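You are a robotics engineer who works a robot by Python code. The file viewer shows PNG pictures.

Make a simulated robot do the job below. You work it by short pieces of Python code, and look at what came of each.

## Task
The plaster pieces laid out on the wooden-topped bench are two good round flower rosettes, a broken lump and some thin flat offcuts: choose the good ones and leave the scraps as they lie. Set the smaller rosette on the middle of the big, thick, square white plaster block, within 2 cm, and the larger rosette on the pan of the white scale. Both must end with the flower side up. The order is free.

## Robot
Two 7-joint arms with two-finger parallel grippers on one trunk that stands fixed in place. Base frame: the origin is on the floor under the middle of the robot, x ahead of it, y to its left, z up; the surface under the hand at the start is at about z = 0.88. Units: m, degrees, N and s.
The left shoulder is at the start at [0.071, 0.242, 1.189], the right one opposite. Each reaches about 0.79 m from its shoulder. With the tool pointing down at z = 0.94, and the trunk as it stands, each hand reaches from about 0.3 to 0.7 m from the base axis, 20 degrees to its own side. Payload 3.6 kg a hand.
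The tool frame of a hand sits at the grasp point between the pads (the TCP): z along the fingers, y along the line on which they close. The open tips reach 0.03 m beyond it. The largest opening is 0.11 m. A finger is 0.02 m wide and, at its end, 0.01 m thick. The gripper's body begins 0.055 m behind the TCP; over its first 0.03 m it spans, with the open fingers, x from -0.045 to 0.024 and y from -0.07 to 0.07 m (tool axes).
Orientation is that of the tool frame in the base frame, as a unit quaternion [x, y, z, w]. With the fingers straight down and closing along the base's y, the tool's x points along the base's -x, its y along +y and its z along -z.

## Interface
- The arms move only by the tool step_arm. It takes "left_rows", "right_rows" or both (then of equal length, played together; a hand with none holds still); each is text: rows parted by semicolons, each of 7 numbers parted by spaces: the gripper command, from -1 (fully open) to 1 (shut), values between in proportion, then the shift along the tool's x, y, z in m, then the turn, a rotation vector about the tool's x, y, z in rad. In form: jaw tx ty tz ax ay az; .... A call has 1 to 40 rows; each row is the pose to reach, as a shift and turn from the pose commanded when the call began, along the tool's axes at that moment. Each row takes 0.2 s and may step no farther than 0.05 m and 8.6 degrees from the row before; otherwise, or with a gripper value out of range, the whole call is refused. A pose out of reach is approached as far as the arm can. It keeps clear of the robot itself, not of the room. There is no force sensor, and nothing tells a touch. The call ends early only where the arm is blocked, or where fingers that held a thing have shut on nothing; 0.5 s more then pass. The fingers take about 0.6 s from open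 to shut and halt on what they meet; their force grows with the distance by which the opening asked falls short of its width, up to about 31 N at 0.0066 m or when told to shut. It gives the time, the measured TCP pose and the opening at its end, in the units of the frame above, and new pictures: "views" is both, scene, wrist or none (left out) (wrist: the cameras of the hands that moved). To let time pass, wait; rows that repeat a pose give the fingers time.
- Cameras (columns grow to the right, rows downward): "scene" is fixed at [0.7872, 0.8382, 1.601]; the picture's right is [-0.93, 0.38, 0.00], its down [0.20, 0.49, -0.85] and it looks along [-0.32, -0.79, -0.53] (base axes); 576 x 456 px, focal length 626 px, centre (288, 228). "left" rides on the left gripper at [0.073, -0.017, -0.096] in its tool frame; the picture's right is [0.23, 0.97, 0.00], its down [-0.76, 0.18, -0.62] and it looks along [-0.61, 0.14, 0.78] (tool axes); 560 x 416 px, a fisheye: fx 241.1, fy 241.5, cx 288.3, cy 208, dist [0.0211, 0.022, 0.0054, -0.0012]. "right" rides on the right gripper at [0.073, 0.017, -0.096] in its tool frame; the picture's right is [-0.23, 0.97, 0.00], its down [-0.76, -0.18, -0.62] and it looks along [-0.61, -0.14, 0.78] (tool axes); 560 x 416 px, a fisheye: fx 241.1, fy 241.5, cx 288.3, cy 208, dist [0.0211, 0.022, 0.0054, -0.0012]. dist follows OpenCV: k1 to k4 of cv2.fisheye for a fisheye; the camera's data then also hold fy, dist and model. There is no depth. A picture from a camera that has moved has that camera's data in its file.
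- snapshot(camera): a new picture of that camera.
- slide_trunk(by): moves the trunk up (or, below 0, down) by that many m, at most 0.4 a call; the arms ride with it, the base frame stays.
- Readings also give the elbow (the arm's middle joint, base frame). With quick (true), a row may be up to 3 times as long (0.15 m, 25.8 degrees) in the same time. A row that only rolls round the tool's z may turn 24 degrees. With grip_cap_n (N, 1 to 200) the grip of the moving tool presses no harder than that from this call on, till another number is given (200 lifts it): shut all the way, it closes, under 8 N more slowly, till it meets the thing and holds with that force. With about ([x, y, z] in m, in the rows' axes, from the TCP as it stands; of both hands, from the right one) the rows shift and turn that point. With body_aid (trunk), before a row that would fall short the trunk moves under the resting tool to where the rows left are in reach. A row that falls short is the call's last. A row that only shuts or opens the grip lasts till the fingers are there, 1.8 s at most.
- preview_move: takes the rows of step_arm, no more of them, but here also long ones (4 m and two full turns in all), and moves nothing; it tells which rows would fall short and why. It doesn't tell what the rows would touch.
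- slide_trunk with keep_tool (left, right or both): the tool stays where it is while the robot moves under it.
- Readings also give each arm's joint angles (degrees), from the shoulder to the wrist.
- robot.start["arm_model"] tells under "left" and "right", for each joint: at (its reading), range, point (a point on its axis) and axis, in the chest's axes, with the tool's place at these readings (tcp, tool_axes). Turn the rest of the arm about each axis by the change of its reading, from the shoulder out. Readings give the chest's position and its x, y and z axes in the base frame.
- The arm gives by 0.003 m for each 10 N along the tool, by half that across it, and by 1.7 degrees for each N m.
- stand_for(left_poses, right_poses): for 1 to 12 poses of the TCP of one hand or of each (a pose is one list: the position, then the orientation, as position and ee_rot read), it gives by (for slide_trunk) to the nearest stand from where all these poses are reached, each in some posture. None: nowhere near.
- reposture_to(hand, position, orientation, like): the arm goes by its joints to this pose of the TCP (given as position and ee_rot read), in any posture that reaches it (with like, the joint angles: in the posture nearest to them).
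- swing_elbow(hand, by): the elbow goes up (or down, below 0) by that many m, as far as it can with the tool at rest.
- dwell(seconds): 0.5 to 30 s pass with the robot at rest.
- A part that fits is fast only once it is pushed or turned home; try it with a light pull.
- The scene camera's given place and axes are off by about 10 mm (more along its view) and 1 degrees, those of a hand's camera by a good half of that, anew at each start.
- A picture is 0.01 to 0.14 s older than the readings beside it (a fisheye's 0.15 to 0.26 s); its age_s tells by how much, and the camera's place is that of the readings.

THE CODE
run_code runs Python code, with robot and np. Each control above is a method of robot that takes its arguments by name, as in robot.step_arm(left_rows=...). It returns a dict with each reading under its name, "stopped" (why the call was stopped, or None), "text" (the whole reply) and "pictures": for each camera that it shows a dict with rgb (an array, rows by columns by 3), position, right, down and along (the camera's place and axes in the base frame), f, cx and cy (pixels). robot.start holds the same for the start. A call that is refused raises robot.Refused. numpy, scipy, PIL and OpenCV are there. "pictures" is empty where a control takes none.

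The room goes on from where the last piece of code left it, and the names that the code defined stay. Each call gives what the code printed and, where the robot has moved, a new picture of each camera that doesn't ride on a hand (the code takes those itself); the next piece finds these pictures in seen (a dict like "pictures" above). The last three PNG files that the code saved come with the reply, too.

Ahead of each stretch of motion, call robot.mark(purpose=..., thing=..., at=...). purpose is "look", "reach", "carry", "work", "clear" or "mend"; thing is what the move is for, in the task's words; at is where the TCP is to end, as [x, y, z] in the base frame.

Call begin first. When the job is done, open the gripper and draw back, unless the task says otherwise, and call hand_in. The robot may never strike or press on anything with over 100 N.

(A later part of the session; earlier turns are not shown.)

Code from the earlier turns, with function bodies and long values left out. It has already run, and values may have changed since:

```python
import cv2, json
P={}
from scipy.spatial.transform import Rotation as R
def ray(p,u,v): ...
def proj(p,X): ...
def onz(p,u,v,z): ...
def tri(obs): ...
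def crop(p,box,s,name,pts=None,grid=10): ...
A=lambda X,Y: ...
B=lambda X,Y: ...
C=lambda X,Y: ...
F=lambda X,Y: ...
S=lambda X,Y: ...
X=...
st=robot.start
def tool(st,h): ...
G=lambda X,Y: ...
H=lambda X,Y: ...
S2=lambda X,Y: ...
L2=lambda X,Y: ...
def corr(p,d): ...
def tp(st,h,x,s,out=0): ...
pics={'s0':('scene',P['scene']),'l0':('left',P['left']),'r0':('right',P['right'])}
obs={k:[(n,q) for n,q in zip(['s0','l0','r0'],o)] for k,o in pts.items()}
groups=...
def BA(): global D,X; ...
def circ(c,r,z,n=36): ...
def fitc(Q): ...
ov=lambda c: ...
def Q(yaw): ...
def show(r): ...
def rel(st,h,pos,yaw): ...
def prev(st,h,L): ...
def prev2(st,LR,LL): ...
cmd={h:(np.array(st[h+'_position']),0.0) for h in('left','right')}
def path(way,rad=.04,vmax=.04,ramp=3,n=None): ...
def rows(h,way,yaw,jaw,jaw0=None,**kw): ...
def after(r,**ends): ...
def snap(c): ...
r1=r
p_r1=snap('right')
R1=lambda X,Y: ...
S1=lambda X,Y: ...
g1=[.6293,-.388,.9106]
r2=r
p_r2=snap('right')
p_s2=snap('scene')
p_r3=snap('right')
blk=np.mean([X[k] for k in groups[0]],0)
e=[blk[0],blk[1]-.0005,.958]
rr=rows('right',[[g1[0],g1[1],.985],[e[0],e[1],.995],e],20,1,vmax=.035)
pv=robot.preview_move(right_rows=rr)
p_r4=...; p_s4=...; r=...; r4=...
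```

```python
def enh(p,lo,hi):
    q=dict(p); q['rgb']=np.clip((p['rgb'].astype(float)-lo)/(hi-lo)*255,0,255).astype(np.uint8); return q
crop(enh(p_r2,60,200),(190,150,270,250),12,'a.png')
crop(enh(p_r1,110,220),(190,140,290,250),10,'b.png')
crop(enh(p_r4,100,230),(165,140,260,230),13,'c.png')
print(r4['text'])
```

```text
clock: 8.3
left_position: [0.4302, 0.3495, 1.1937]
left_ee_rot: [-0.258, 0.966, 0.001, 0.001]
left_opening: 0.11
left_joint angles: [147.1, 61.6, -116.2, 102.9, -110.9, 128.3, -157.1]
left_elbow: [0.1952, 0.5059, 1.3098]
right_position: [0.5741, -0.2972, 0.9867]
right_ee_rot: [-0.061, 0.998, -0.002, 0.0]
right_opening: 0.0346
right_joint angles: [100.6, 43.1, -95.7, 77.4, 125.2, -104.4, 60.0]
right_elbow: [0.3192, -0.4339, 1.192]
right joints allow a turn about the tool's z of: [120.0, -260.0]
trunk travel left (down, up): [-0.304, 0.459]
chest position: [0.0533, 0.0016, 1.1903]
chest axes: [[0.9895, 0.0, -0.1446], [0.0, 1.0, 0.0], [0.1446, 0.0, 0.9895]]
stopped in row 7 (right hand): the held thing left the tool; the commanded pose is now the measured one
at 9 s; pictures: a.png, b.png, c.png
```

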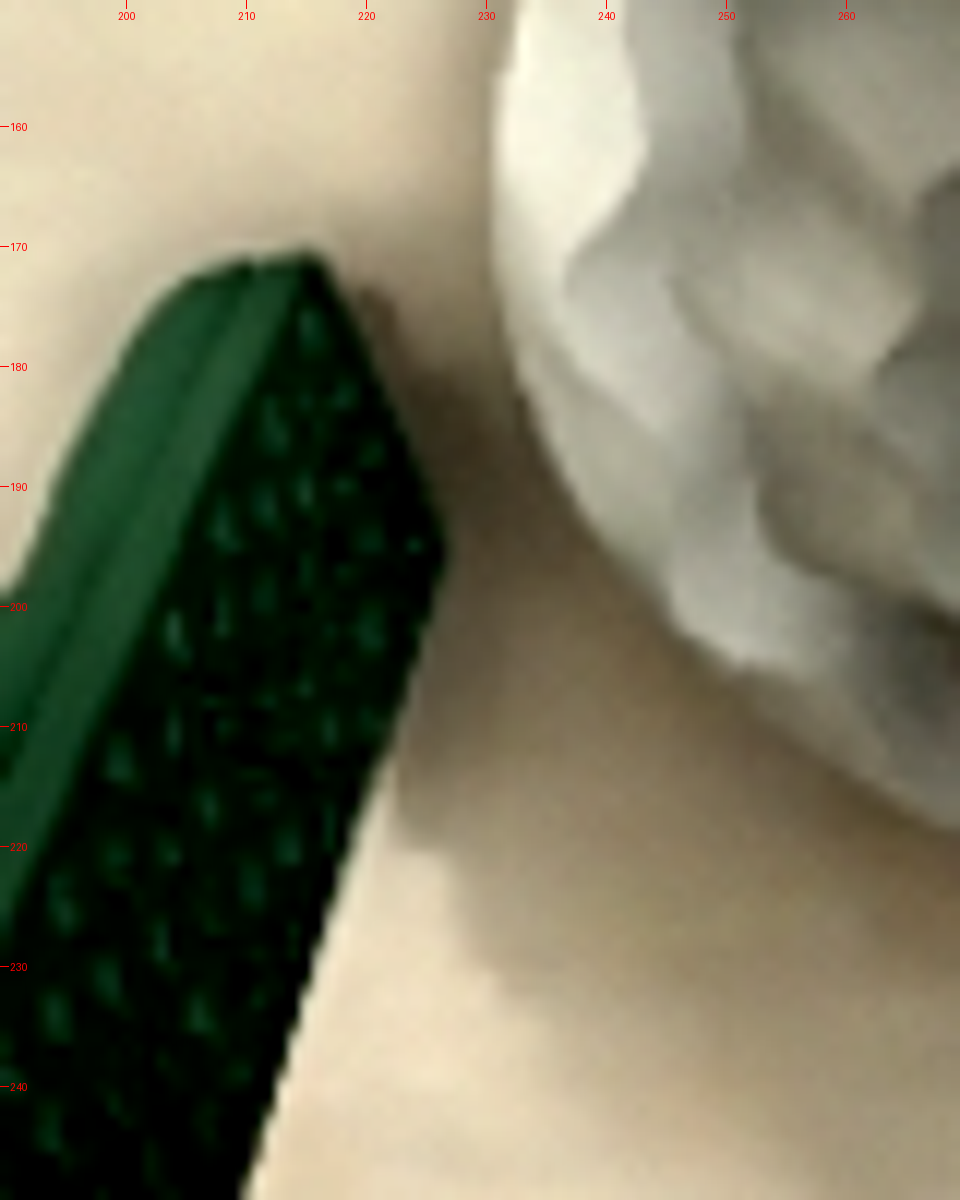

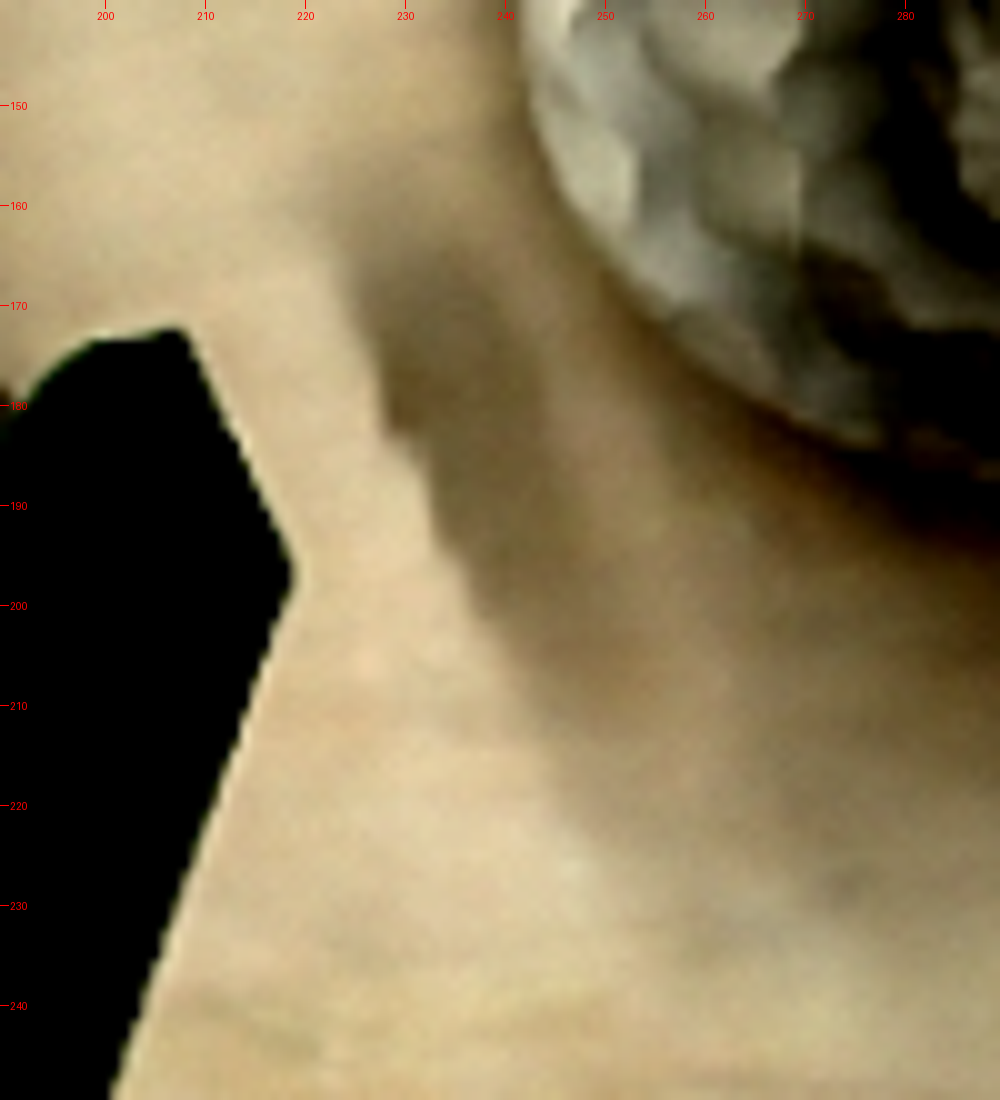

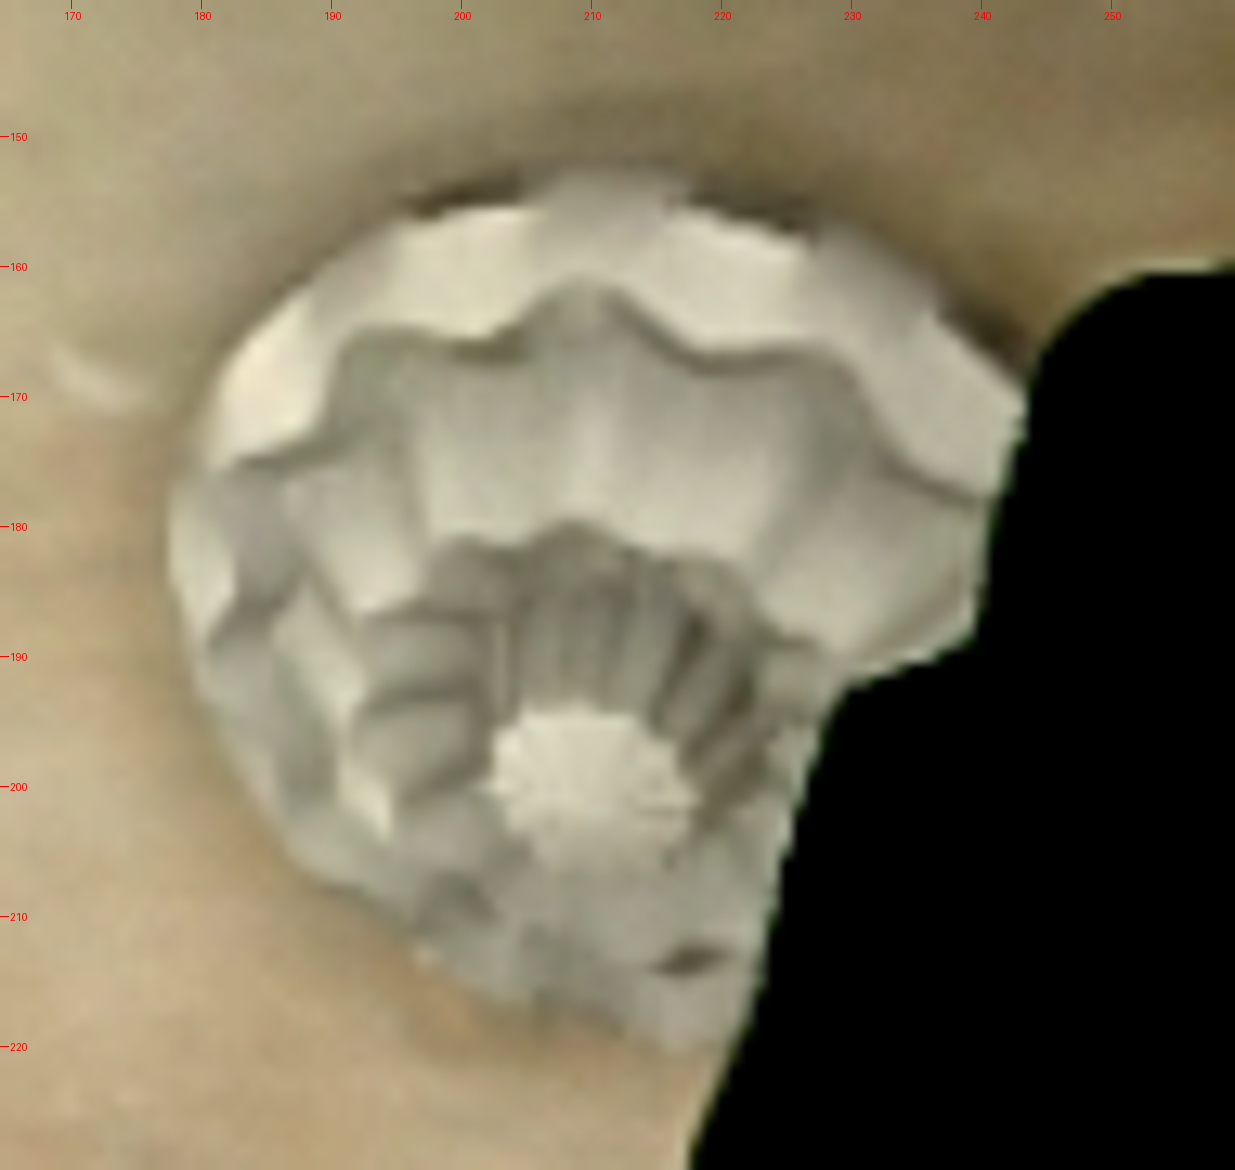

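```python
R4=lambda X,Y:(40+X/4-.5,20+Y/4-.5)
R2=lambda X,Y:(150+X/5-.5,60+Y/5-.5)
pics['r4']=('right',p_r4); pics['r2']=('right',p_r2)
obs['B_nr'].append(('r4',R4(1262,459)));obs['B_nl'].append(('r4',R4(1409,455)));obs['B_fl'].append(('r4',R4(1387,643)))
obs['A_fr'].append(('r4',R4(470,68)));obs['C_fl'].append(('r4',R4(146,224)))
obs['t1'].append(('r4',R4(938,347)));obs['t2'].append(('r4',R4(762,435)));obs['t3'].append(('r4',R4(384,519)))
obs['t4']=[('r4',R4(530,597)),('r2',R2(362,416)),('r1',R1(382,481))]
obs['lump1']=[('r4',R4(399,756)),('r2',R2(85,804)),('r1',R1(182,743))]
obs['lump2']=[('r4',R4(334,660)),('r1',R1(91,601))]
obs['small'].append(('r2',R2(762,653)))
groups.append(['t1','t2','t3','t4','corner','bl_frb'])
BA()
c1=corr(p_r1,D['right']);c2=corr(p_r2,D['right'])
def tipw(p,r,x,s):
    # tip from the camera's own pose
    Mc=np.array([p['right'],p['down'],p['along']]).T; M0=np.array([P['right']['right'],P['right']['down'],P['right']['along']]).T
    t,M=tool(st,'right'); w=t+M@[x,s*r['right_opening']/2,.03]
    return p['position']+Mc@M0.T@(w-P['right']['position'])
t1=tipw(p_r1,r1,.01,-1);t2=tipw(p_r2,r2,.01,-1)
print(t1,t2,proj(c2,t2))
for z in(.875,.877,.879):
    print(z,(onz(c1,232,157,z)-t1).round(4),(onz(c2,222,173,z)-t2).round(4))
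for z in(.879,.882,.885): print(z,fitc([onz(c2,*R2(*q),z) for q in[(406,520),(1091,510),(745,825),(480,715),(465,350),(1035,350),(600,802),(985,730)]]),fitc([onz(c1,*R1(*q),z) for q in [(410,548),(843,560),(620,753),(470,410),(780,410),(470,693),(780,690)]]), onz(c2,*R2(760,204),z))
crop(enh(p_r2,60,200),(255,85,355,135),14,'a.png')
crop(enh(p_s4,60,220),(100,175,180,235),16,'b.png')
crop(enh(p_r4,20,130),(230,135,375,215),10,'c.png')
```

```text
rms 0.6092217779141894 max 3.0081298106468353
scene [ 5.7 -7.4  6.9] [-0.54  1.24 -0.53]
left [-0.6 -1.5  1.3] [-0.56  0.2   0.18]
right [-7.2  3.4  5.6] [-0.26  0.27 -0.23]
bl_nr [ 0.3755 -0.1098  0.9131] [0.7 0.7 0.9]
bl_nl [ 0.361  -0.0021  0.9131] [0.7 0.8 0.9]
bl_fl [0.4681 0.0129 0.9132] [0.8 0.9 0.9]
bl_fr [ 0.483  -0.0949  0.9131] [0.8 0.8 0.9]
big [ 0.4774 -0.2332  0.9035] [0.8 0.8 1.2]
small [ 0.6303 -0.3878  0.9037] [0.7 0.6 1.2]
A_fr [ 0.4804 -0.3971  0.8872] [0.6 0.7 0.9]
A_nr [ 0.4211 -0.3967  0.8872] [0.7 0.9 1. ]
A_nl [ 0.4208 -0.362   0.8872] [0.7 0.9 1. ]
A_fl [ 0.48   -0.3624  0.8871] [0.8 1.  0.9]
B_fr [ 0.6349 -0.2474  0.8873] [0.6 0.7 0.8]
B_nr [ 0.5852 -0.2471  0.8873] [0.5 0.6 0.8]
B_nl [ 0.5853 -0.2128  0.8873] [0.6 0.6 0.8]
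B_fl [ 0.6351 -0.2124  0.8873] [0.7 0.7 0.8]
btn [0.4053 0.0649 0.898 ] [0.8 0.8 0.9]
d1 [0.3933 0.0899 0.8979] [0.9 0.9 1. ]
d2 [0.393  0.1494 0.8979] [0.9 0.9 1. ]
d3 [0.4169 0.1498 0.8979] [0.9 0.9 0.9]
d4 [0.4169 0.0901 0.8979] [0.9 0.8 0.9]
spot [0.4786 0.1669 0.8978] [0.8 0.8 0.9]
logo [0.5808 0.1206 0.8979] [0.9 0.9 0.9]
corner [ 0.3312 -0.6442  0.8788] [1.  1.4 1. ]
bl_frb [ 0.4831 -0.0946  0.8788] [0.8 0.9 1. ]
C_fl [ 0.4847 -0.4943  0.8851] [0.7 1.5 1.5]
C_nl [ 0.416  -0.4914  0.8866] [0.9 1.4 1.9]
t1 [ 0.557  -0.3142  0.8789] [0.5 0.5 1. ]
t2 [ 0.5717 -0.3559  0.8788] [0.5 0.5 1. ]
t3 [ 0.5748 -0.4616  0.8788] [0.6 0.8 1. ]
t4 [ 0.6044 -0.4276  0.8788] [0.7 0.6 1. ]
lump1 [ 0.6435 -0.486   0.8881] [2.3 3.2 3.6]
lump2 [ 0.6057 -0.4878  0.8926] [1.3 2.5 3.4]
[ 0.61818301 -0.44195103  0.92600951] [ 0.6203479  -0.43701359  0.87985823] [216.48197789 169.94667621]
0.875 [ 0.0161 -0.0006 -0.051 ] [ 0.0053  0.0004 -0.0049]
0.877 [ 0.0153  0.0002 -0.049 ] [ 0.0043  0.0013 -0.0029]
0.879 [ 0.0144  0.0009 -0.047 ] [ 0.0033  0.0022 -0.0009]
0.879 (array([ 0.6344, -0.3888,  0.0419]), np.float64(0.0007)) (array([ 0.632 , -0.3886,  0.0419]), np.float64(0.0005)) [ 0.59190916 -0.37889875  0.879     ]
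0.882 (array([ 0.6326, -0.3886,  0.0409]), np.float64(0.0007)) (array([ 0.6307, -0.3884,  0.0412]), np.float64(0.0004)) [ 0.59118821 -0.37890694  0.882     ]
0.885 (array([ 0.6309, -0.3883,  0.0399]), np.float64(0.0007)) (array([ 0.6295, -0.3882,  0.0405]), np.float64(0.0004)) [ 0.59046726 -0.37891513  0.885     ]
at 9 s; pictures: a.png, b.png, c.png
```

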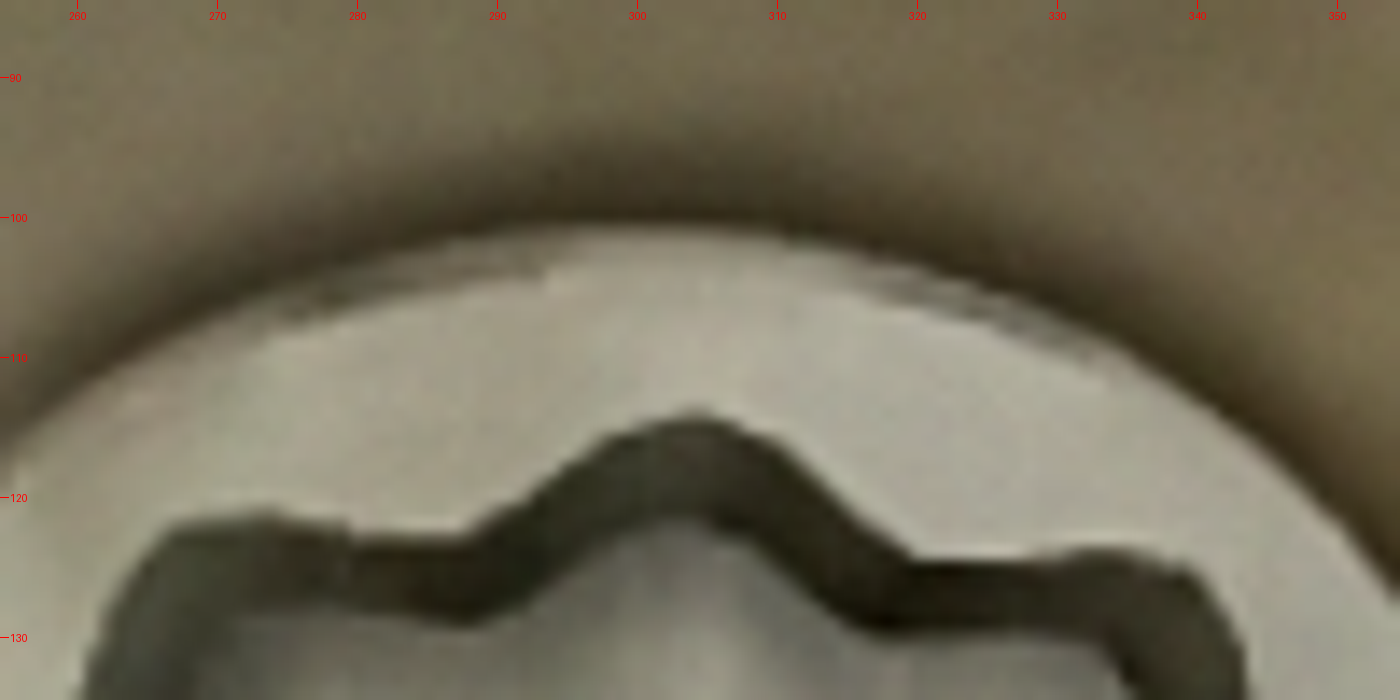

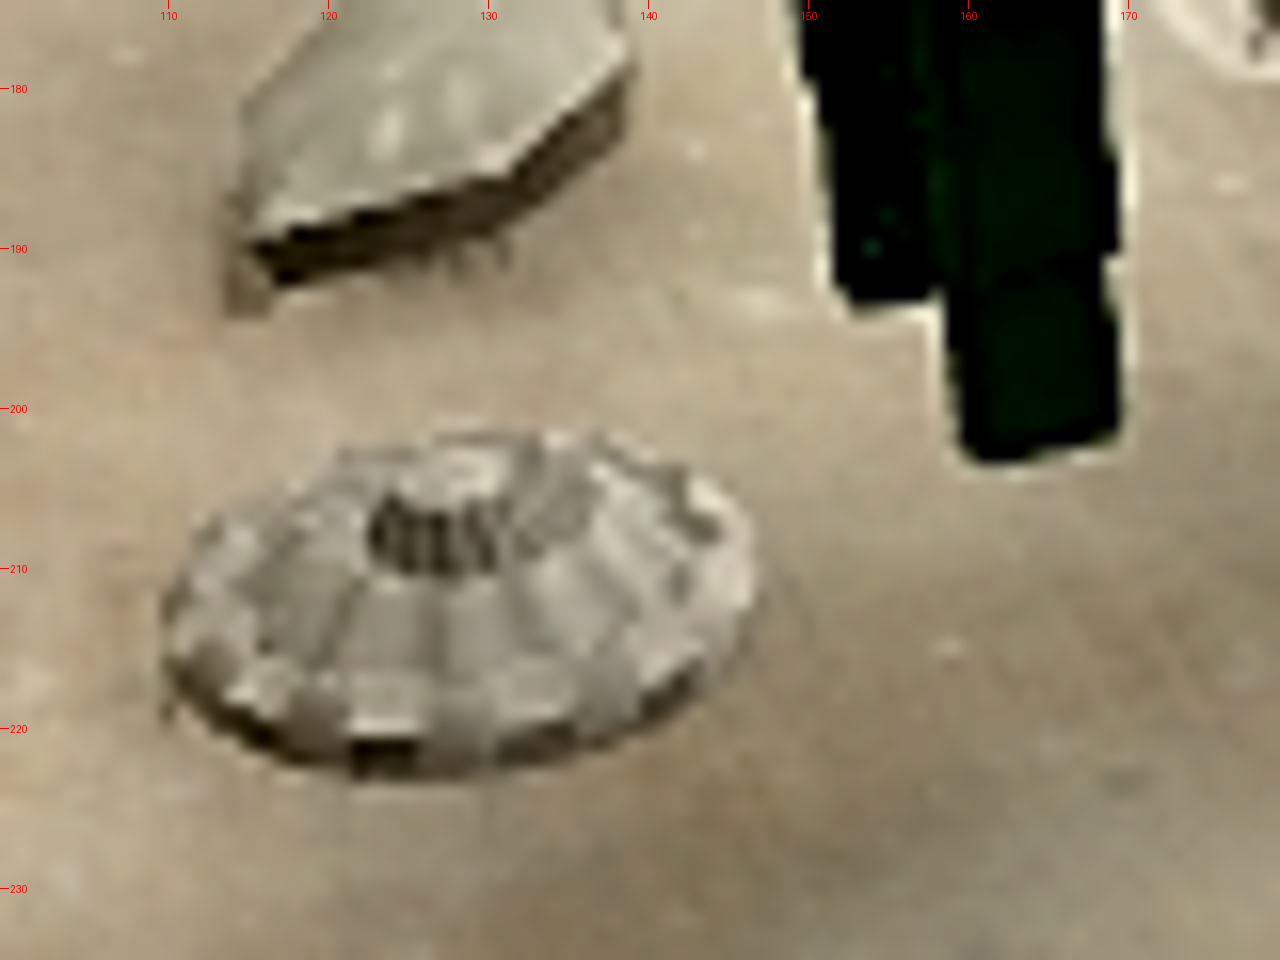

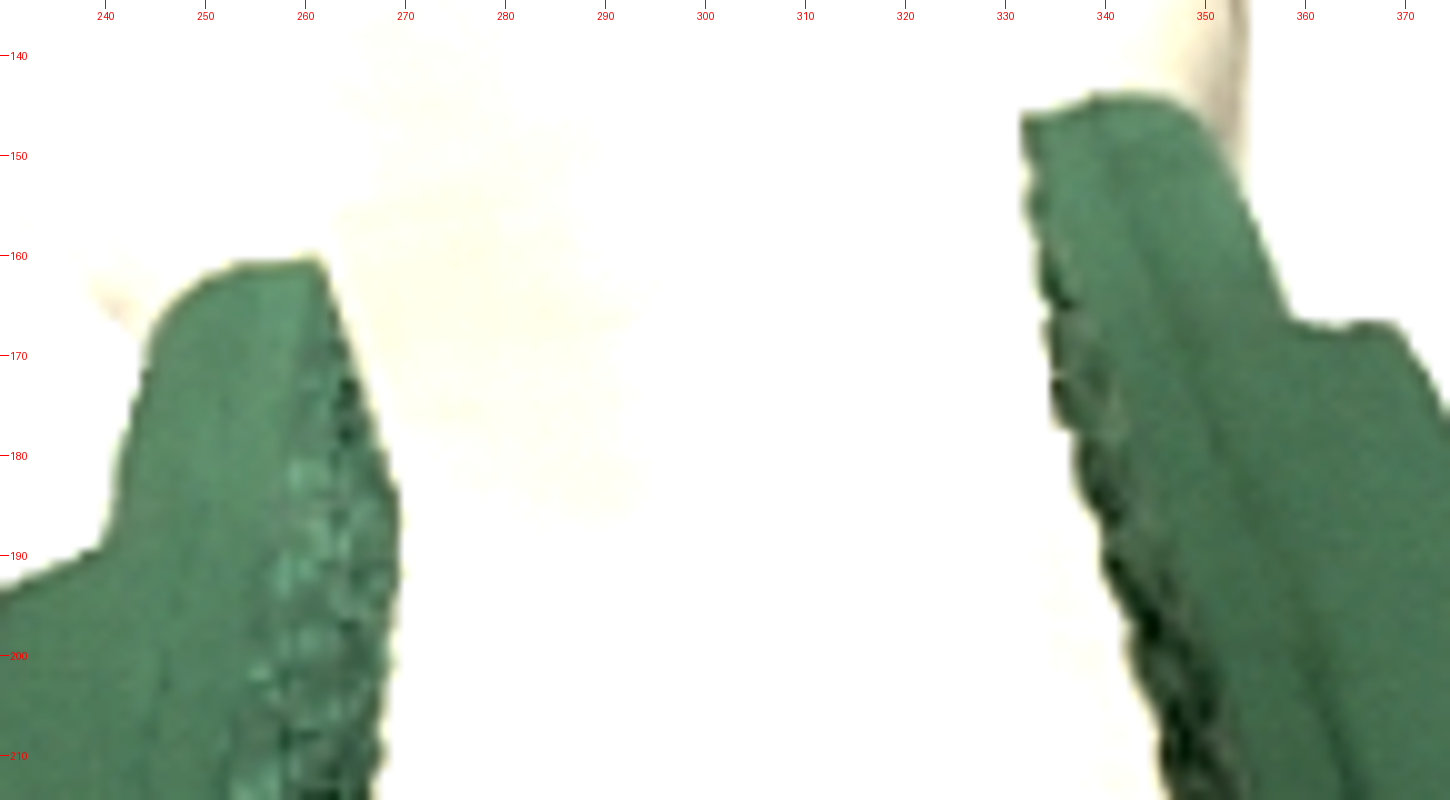

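```python
s=robot.snapshot(camera='right'); print(s['text'])
c0=corr(P['right'],D['right']); t0,M0=tool(st,'right'); ztip=t0[2]-.03
for o,a,b in[(.1097,H(289,317),H(1385,101)),(.0983,R2(331,554),R2(1155,393)),(.0346,(261.4,159.8),(331.5,145.6))]:
    a=onz(c0,*a,ztip);b=onz(c0,*b,ztip);print(o,np.linalg.norm(a-b).round(4),((a+b)/2-t0).round(4))
c4=corr(p_r4,D['right'])
print(onz(c4,*R4(682,721),X['small'][2]), X['small'])
E=lambda X,Y:(165+X/13-.5,140+Y/13-.5)
print(fitc([onz(c4,*E(*q),.8845) for q in [(470,213),(740,215),(990,365),(240,345),(167,530),(200,700),(300,865),(480,985)]]))
print(fitc([onz(c4,*R4(*q),.8845) for q in [(1060,0),(1110,88),(1200,165),(1340,201),(1450,173),(1530,100),(1574,0)]]))
```

```text
taken
0.1097 0.1107 [-0.0098  0.0001 -0.03  ]
0.0983 0.099 [-0.0097 -0.0002 -0.03  ]
0.0346 0.0409 [-0.0098 -0.     -0.03  ]
[ 0.63004379 -0.38440009  0.90371727] [ 0.63025011 -0.38779607  0.90371727]
(array([ 0.6323, -0.3858,  0.0403]), np.float64(0.0005))
(array([ 0.4779, -0.2326,  0.052 ]), np.float64(0.0003))
at 9 s; pictures: none, as the robot has not moved
```

```python
p_r5=s['pictures']['right']; print(p_r5['position'],p_r4['position'],p_r4['age_s'],p_r5['age_s'],s.keys())
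crop(enh(p_r5,20,130),(230,135,375,215),10,'c.png')
crop(enh(p_r2,20,130),(185,120,425,215),7,'b.png')
crop(enh(p_r1,20,130),(185,120,425,215),7,'a.png')
```

```text
[ 0.5005 -0.2885  1.0837] [ 0.5    -0.2889  1.0834] 0.169 0.158 dict_keys(['stopped', 'text', 'taken', 'pictures'])
at 9 s; pictures: c.png, b.png, a.png
```

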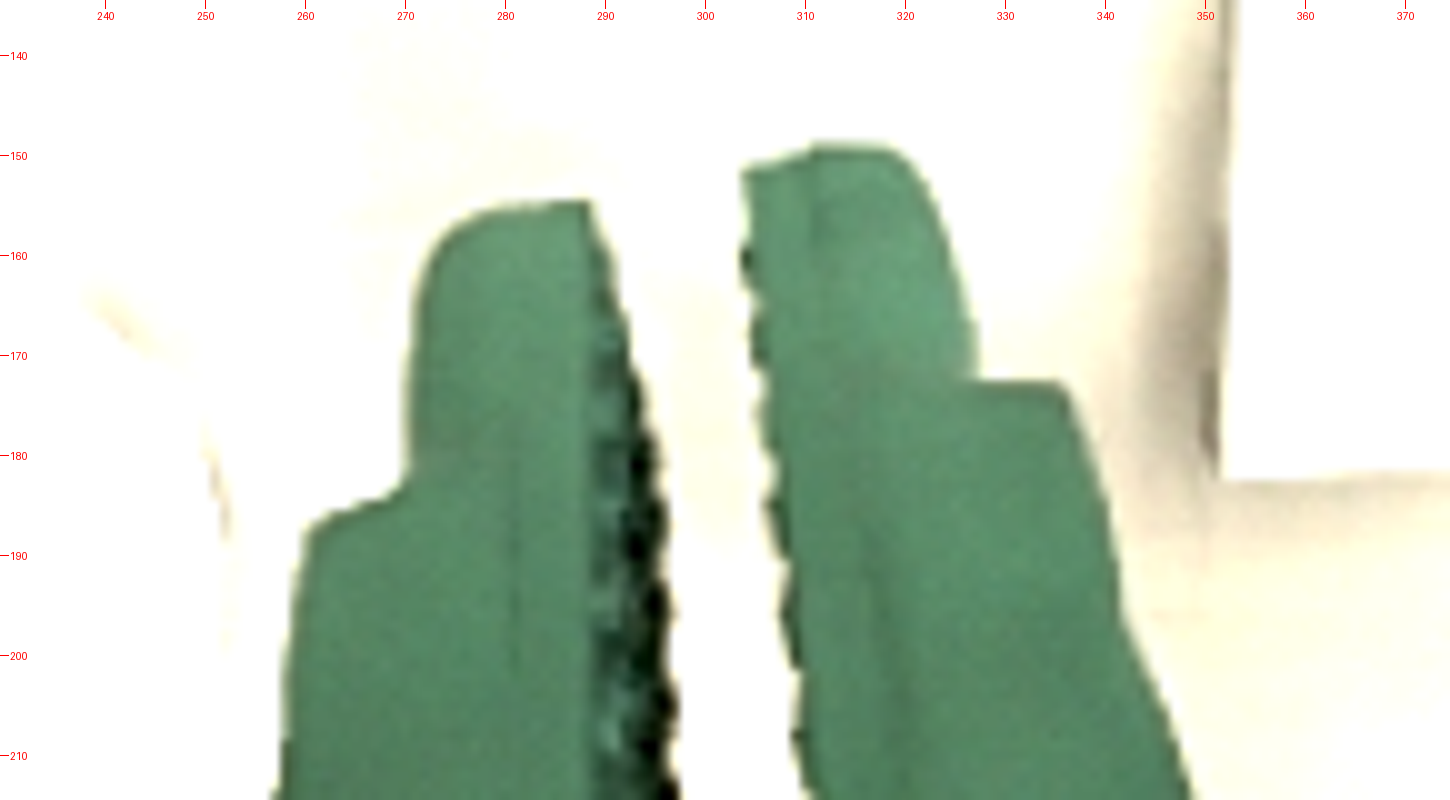

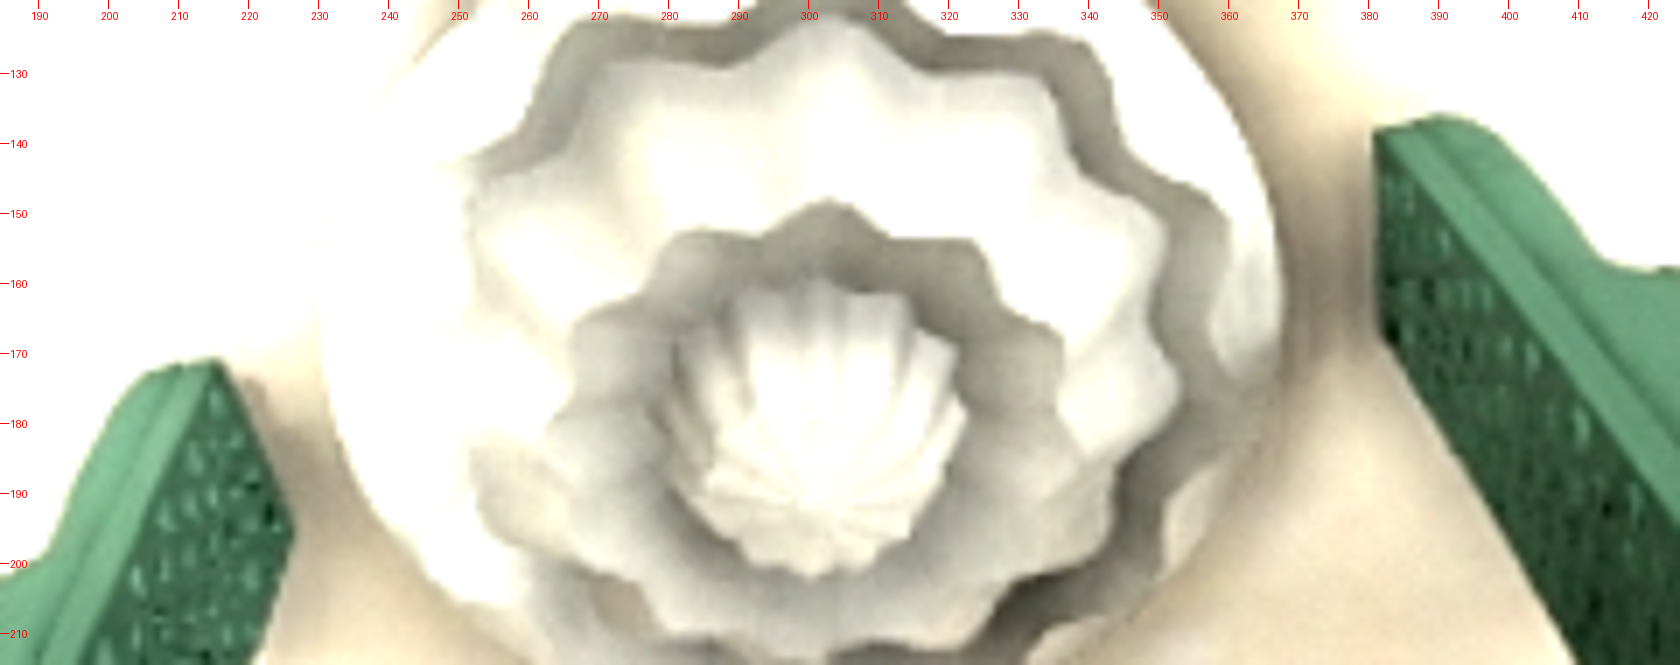

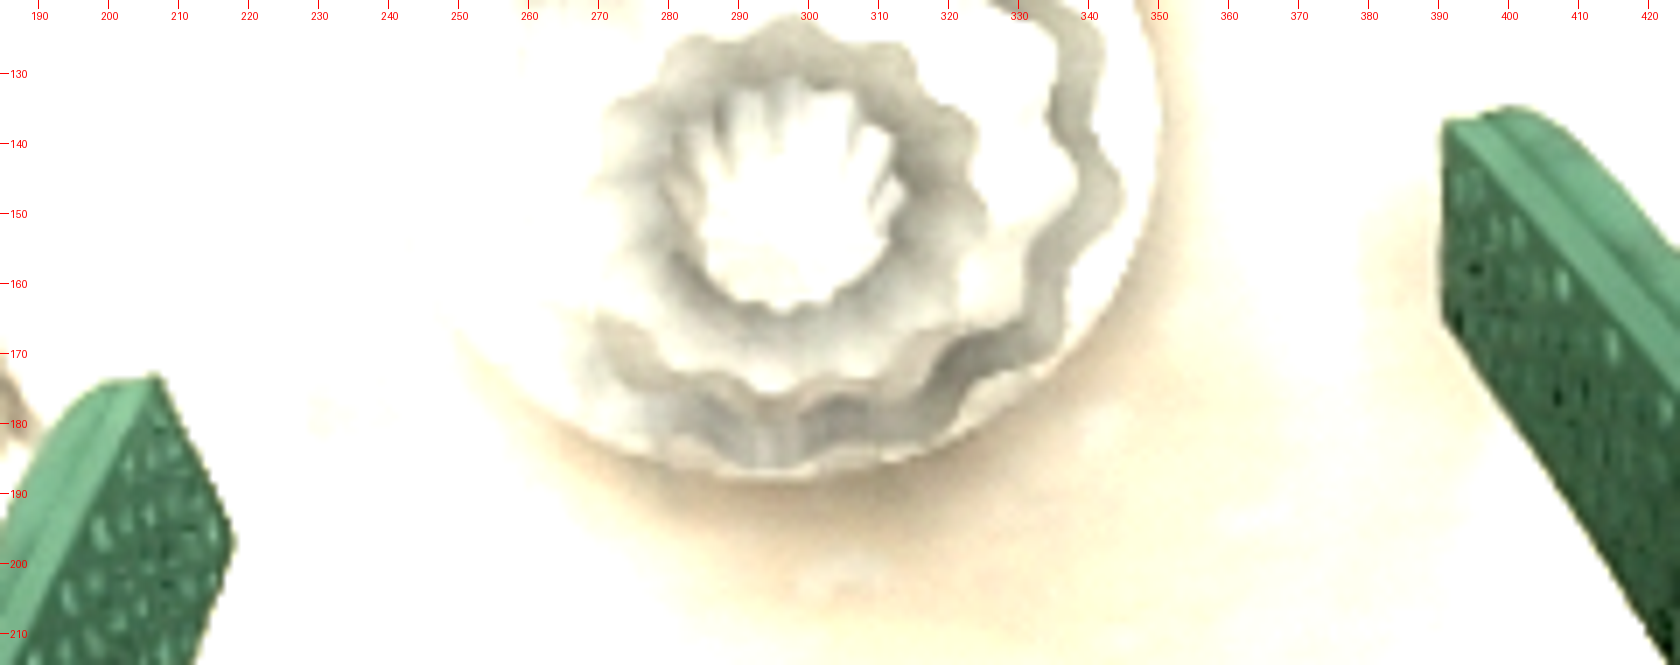

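```python
yw=np.degrees(2*np.arctan2(.061,.998))
cmd['right']=(np.array([.5745,-.2968,.9872]),yw)
g1=[.6307,-.385,.9078]
Pp,f=path([cmd['right'][0],[g1[0],g1[1],.972],[g1[0],g1[1],.914]],rad=.035,vmax=.025)
Pp=np.vstack([Pp[:-1],[g1[0],g1[1],.912],[g1[0],g1[1],.9095],g1]); f=np.r_[f[:-1],1,1,1]
def mk(h,Pp,yaws,jaws):
    p0,y0=cmd[h]; M=R.from_quat(Q(y0)).as_matrix()
    return ';'.join(' '.join('%.5f'%v for v in [j,*(M.T@(np.array(p)-p0)),0,0,-np.radians(y-y0)]) for p,y,j in zip(Pp,yaws,jaws))
print(Pp.round(3))
robot.mark(purpose='mend',thing='smaller rosette',at=g1)
r=robot.step_arm(right_rows=mk('right',Pp,yw*(1-np.minimum(1,f*1.3)),[-.8]*len(Pp)),grip_cap_n=200)
after(r,right=(g1,0)); r6=r
p_r6=snap('right'); p_s6=snap('scene'); p_r6=snap('right'); print(p_r6['position'])
crop(p_r6,(150,60,460,270),5,'a.png')
crop(p_s6,(90,160,180,240),12,'b.png')
```

```text
[[ 0.577 -0.301  0.986]
 [ 0.584 -0.312  0.985]
 [ 0.595 -0.33   0.982]
 [ 0.608 -0.349  0.978]
 [ 0.62  -0.368  0.973]
 [ 0.629 -0.382  0.957]
 [ 0.631 -0.385  0.938]
 [ 0.631 -0.385  0.924]
 [ 0.631 -0.385  0.916]
 [ 0.631 -0.385  0.912]
 [ 0.631 -0.385  0.91 ]
 [ 0.631 -0.385  0.908]]
stopped None t 11.9
right [0.6296, -0.3861, 0.9103] [0.001, 1.0, 0.001, 0.003] 0.0985 [89.6, 34.2, -90.8, 41.4, 118.7, -96.5, 36.7] err mm [-1.1 -1.1  2.5]
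[0.0523, 0.0008, 1.1912]
[ 0.557  -0.3691  1.0059]
at 12 s; pictures: scene, a.png, b.png
```

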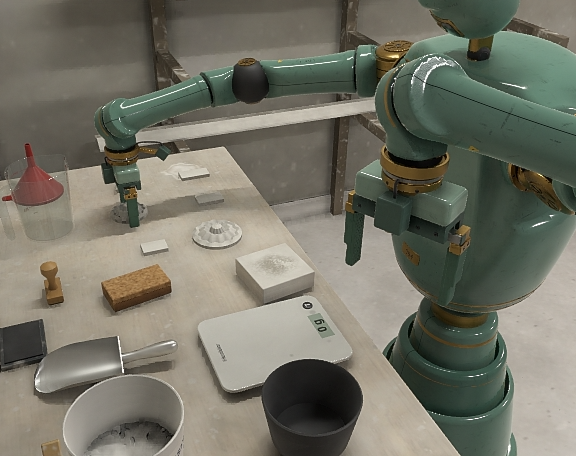

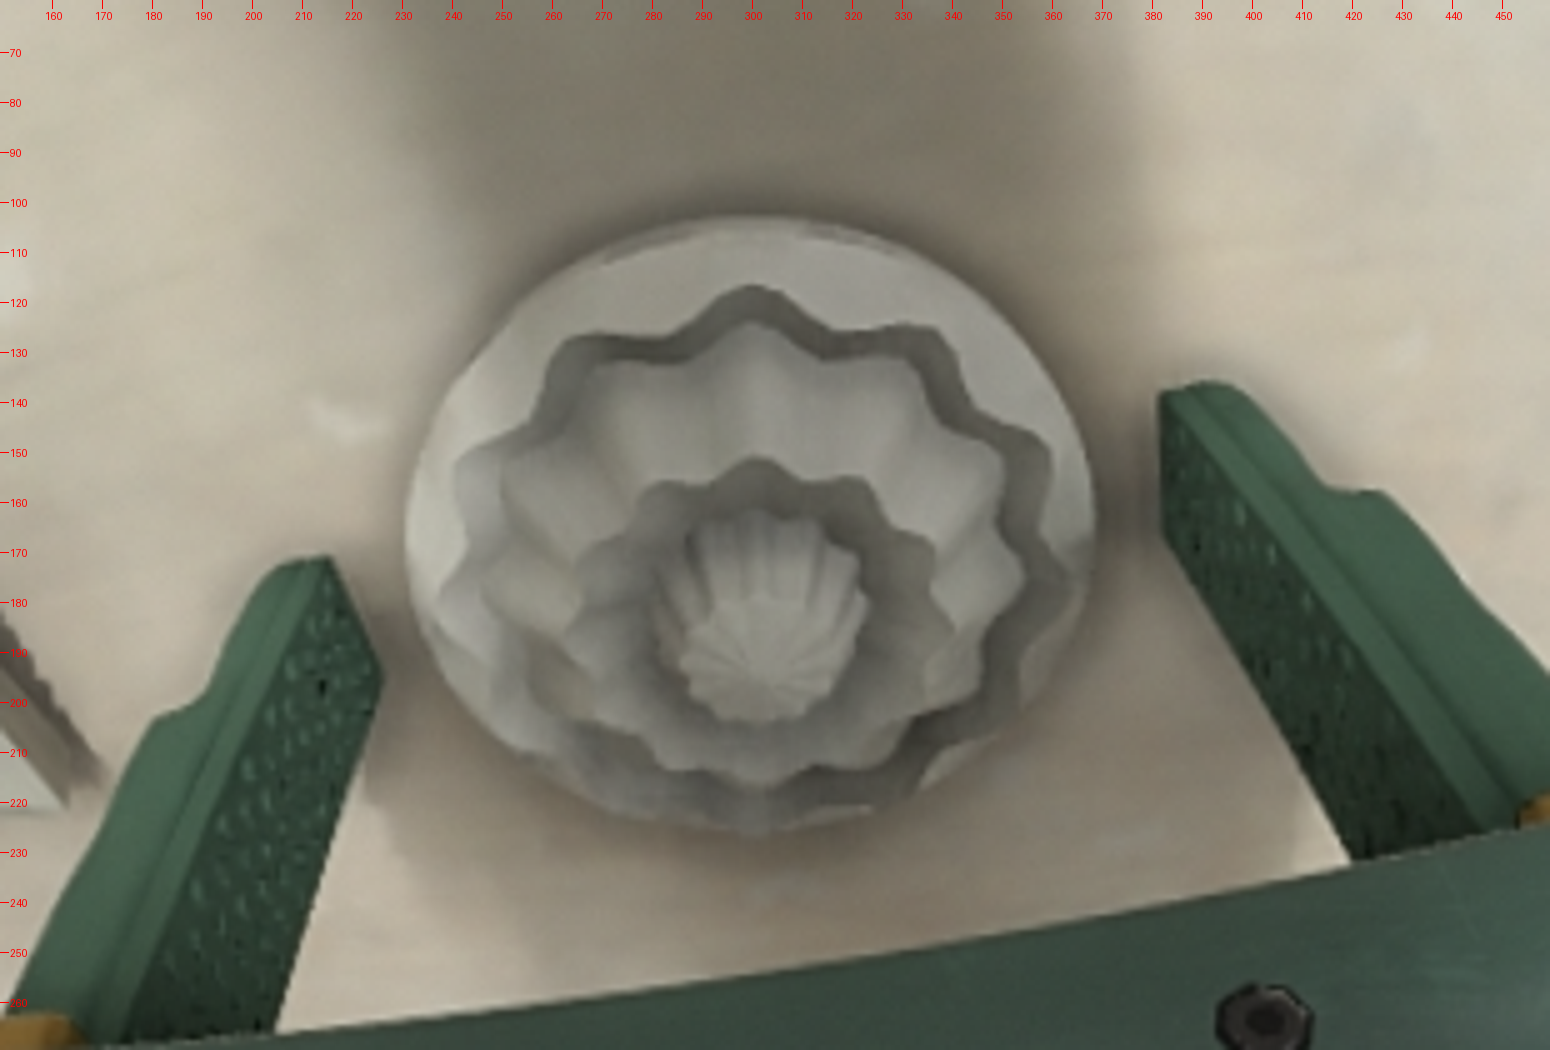

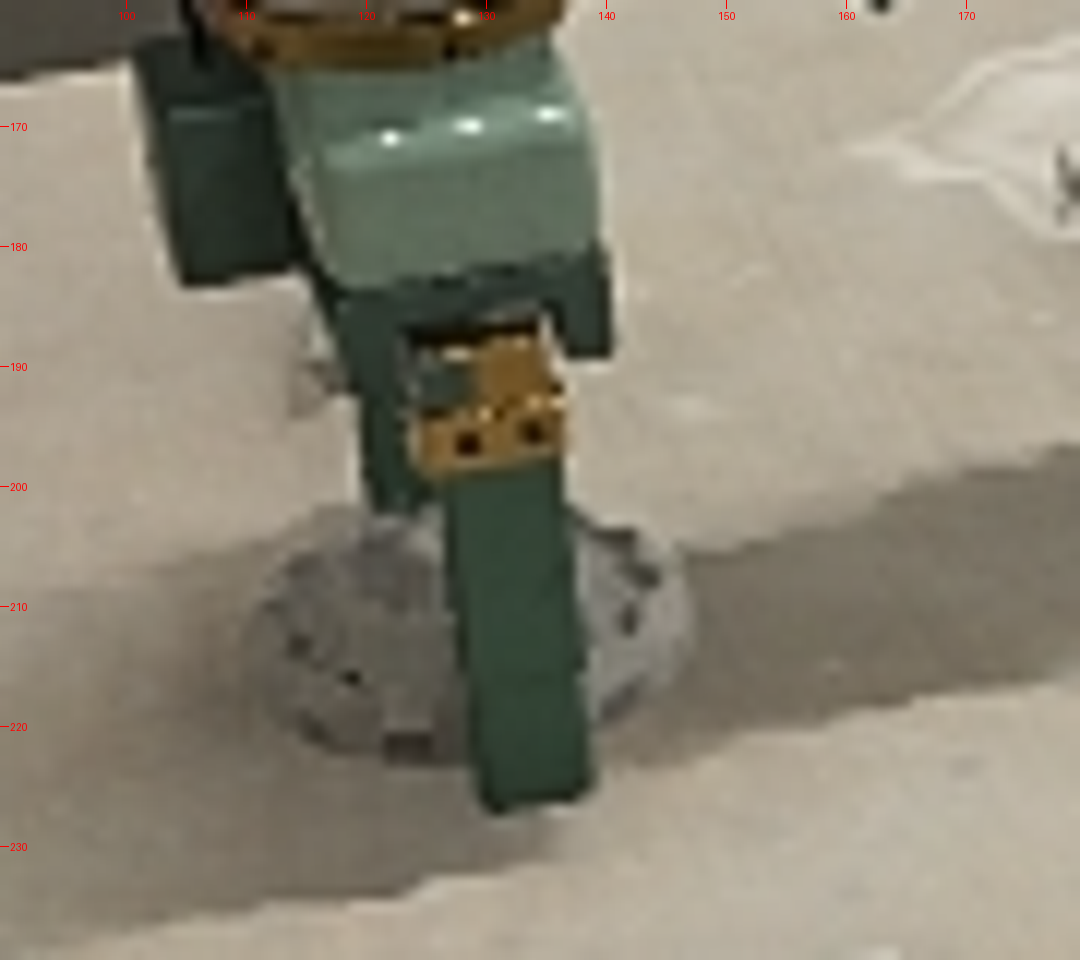

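```python
g1=[.6312,-.385,.9063]
r=robot.step_arm(right_rows=mk('right',[g1],[0],[-.8]))
after(r,right=(g1,0)); r7=r
p_s7=snap('scene'); p_r7=snap('right'); print(p_r7['position'])
crop(p_r7,(150,60,460,270),5,'a.png')
def aff(pa,pb,c=(300,165),rad=(72,66)):
    a=cv2.cvtColor(pa['rgb'],cv2.COLOR_RGB2GRAY).astype(np.float32);b=cv2.cvtColor(pb['rgb'],cv2.COLOR_RGB2GRAY).astype(np.float32)
    m=np.zeros(a.shape,np.uint8); cv2.ellipse(m,c,rad,0,0,360,255,-1)
    cc,W=cv2.findTransformECC(a,b,np.eye(2,3,dtype=np.float32),cv2.MOTION_AFFINE,(3,200,1e-7),m,3)
    return round(cc,4),W[:,:2].round(4).tolist(),(W@[*c,1]-c).round(2)
print(aff(p_r6,p_r7)); print(aff(p_r2,p_r6)); print(aff(p_r2,p_r3,rad=(62,62)))
```

```text
stopped None t 12.3
right [0.6296, -0.3861, 0.9103] [0.001, 1.0, 0.001, 0.003] 0.0985 [89.6, 34.0, -90.7, 41.1, 118.7, -96.5, 36.6] err mm [-1.6 -1.1  4. ]
[0.0519, 0.001, 1.1913]
[ 0.5569 -0.3691  1.0059]
(0.9977, [[1.0006999969482422, 9.999999747378752e-05], [-0.0008999999845400453, 1.0002000331878662]], array([-0.19, -0.28]))
(0.976, [[1.006100058555603, 0.06340000033378601], [-0.0544000007212162, 0.9988999962806702]], array([0.1 , 2.42]))
(0.9782, [[0.9987000226974487, -0.005499999970197678], [-0.0008999999845400453, 1.0081000328063965]], array([0.4 , 1.07]))
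at 12 s; pictures: scene, a.png
```

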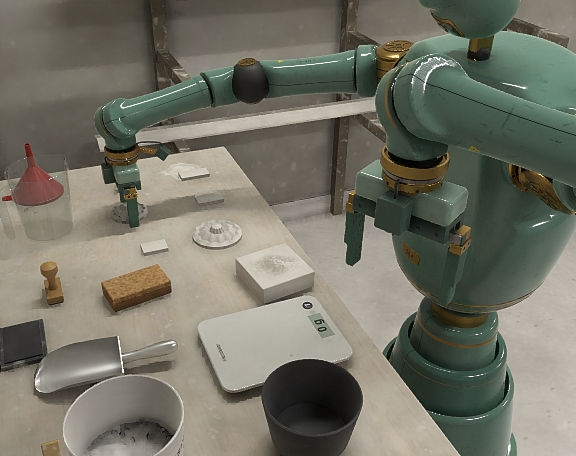

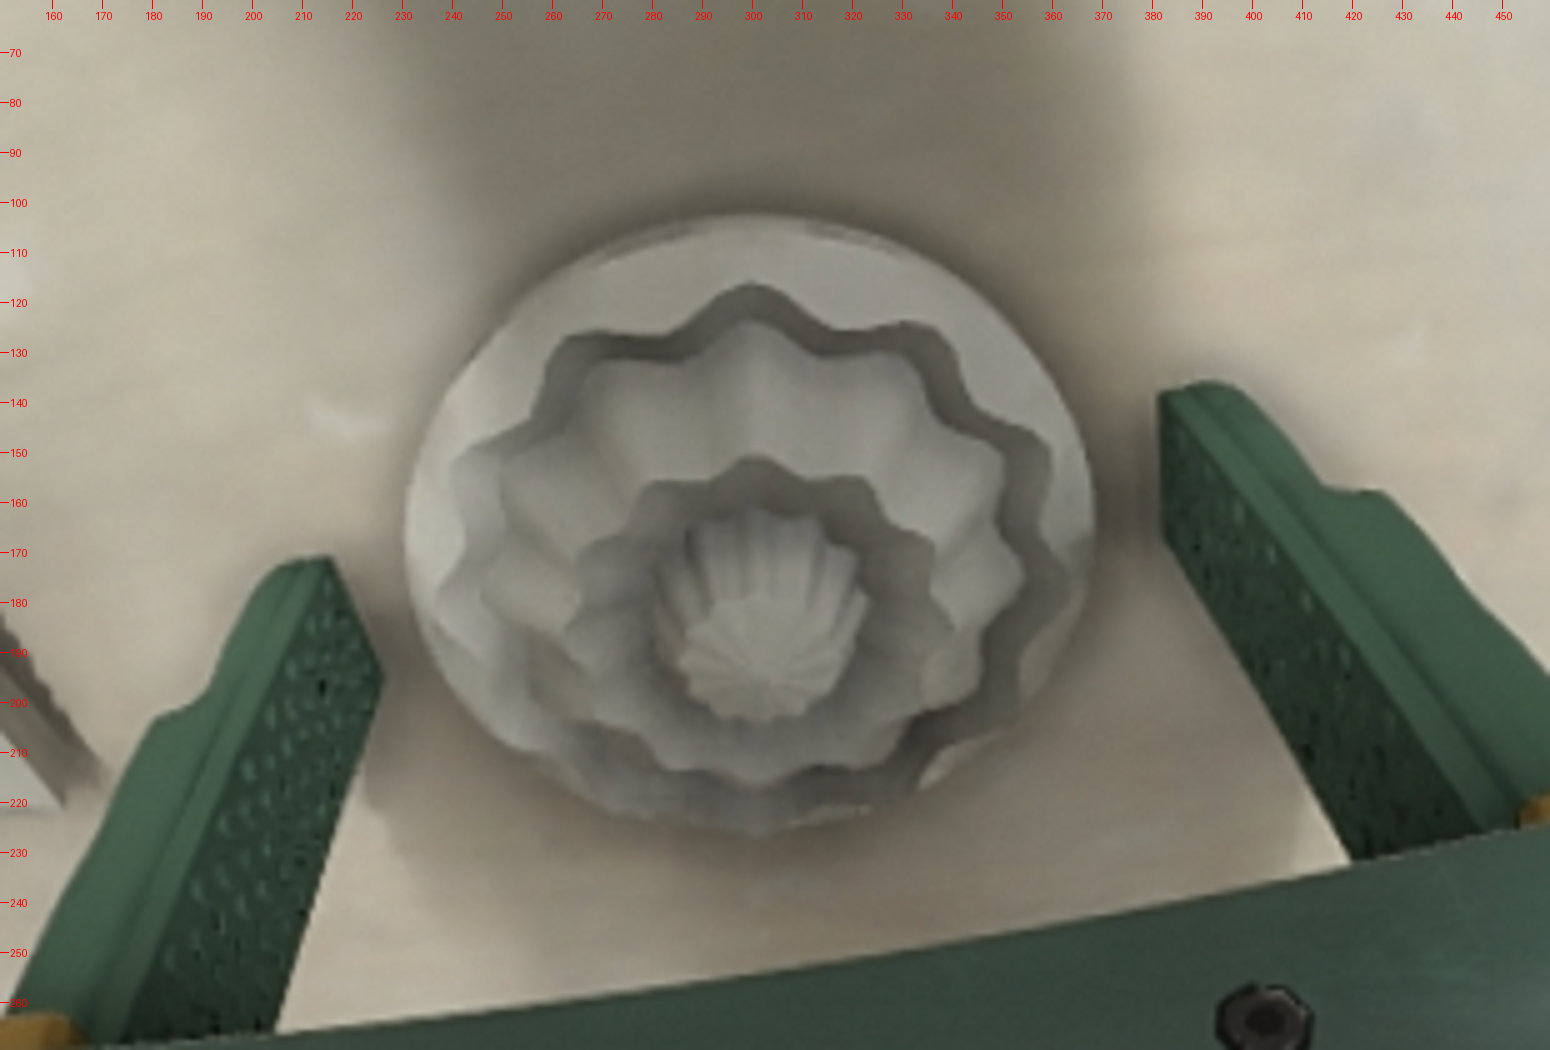

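```python
p_r8=snap('right'); print(p_r8['position'],aff(p_r6,p_r8))
def gam(p,g=.55):
    q=dict(p); q['rgb']=(255*np.clip(p['rgb']/190.,0,1)**g).astype(np.uint8); return q
crop(gam(p_r3),(345,125,425,215),12,'a.png')
crop(gam(p_r3),(190,150,270,240),12,'b.png')
for o,a,b in[(.0785,R2(1074,403),R2(407,537))]:
    a=onz(c0,*a,ztip);b=onz(c0,*b,ztip);print(o,np.linalg.norm(a-b).round(4),((a+b)/2-t0).round(4))
for dz in(0,.003,.005,.007):
    print(dz,fitc([onz(c0,*R2(*q),ztip+dz)-t0 for q in[(405,530),(1096,515),(745,830),(480,718),(465,362),(1040,360),(600,808),(985,738)]]))
```

```text
[ 0.5569 -0.3691  1.0059] (0.9977, [[1.0008000135421753, -0.0], [-0.0008999999845400453, 1.0002000331878662]], array([-0.19, -0.28]))
0.0785 0.0792 [-0.0098 -0.     -0.03  ]
0 (array([ 0.0046, -0.0007,  0.0419]), np.float64(0.0009))
0.003 (array([ 0.0028, -0.0005,  0.0409]), np.float64(0.0009))
0.005 (array([ 0.0016, -0.0004,  0.0402]), np.float64(0.0008))
0.007 (array([ 0.0004, -0.0002,  0.0395]), np.float64(0.0008))
at 12 s; pictures: a.png, b.png
```

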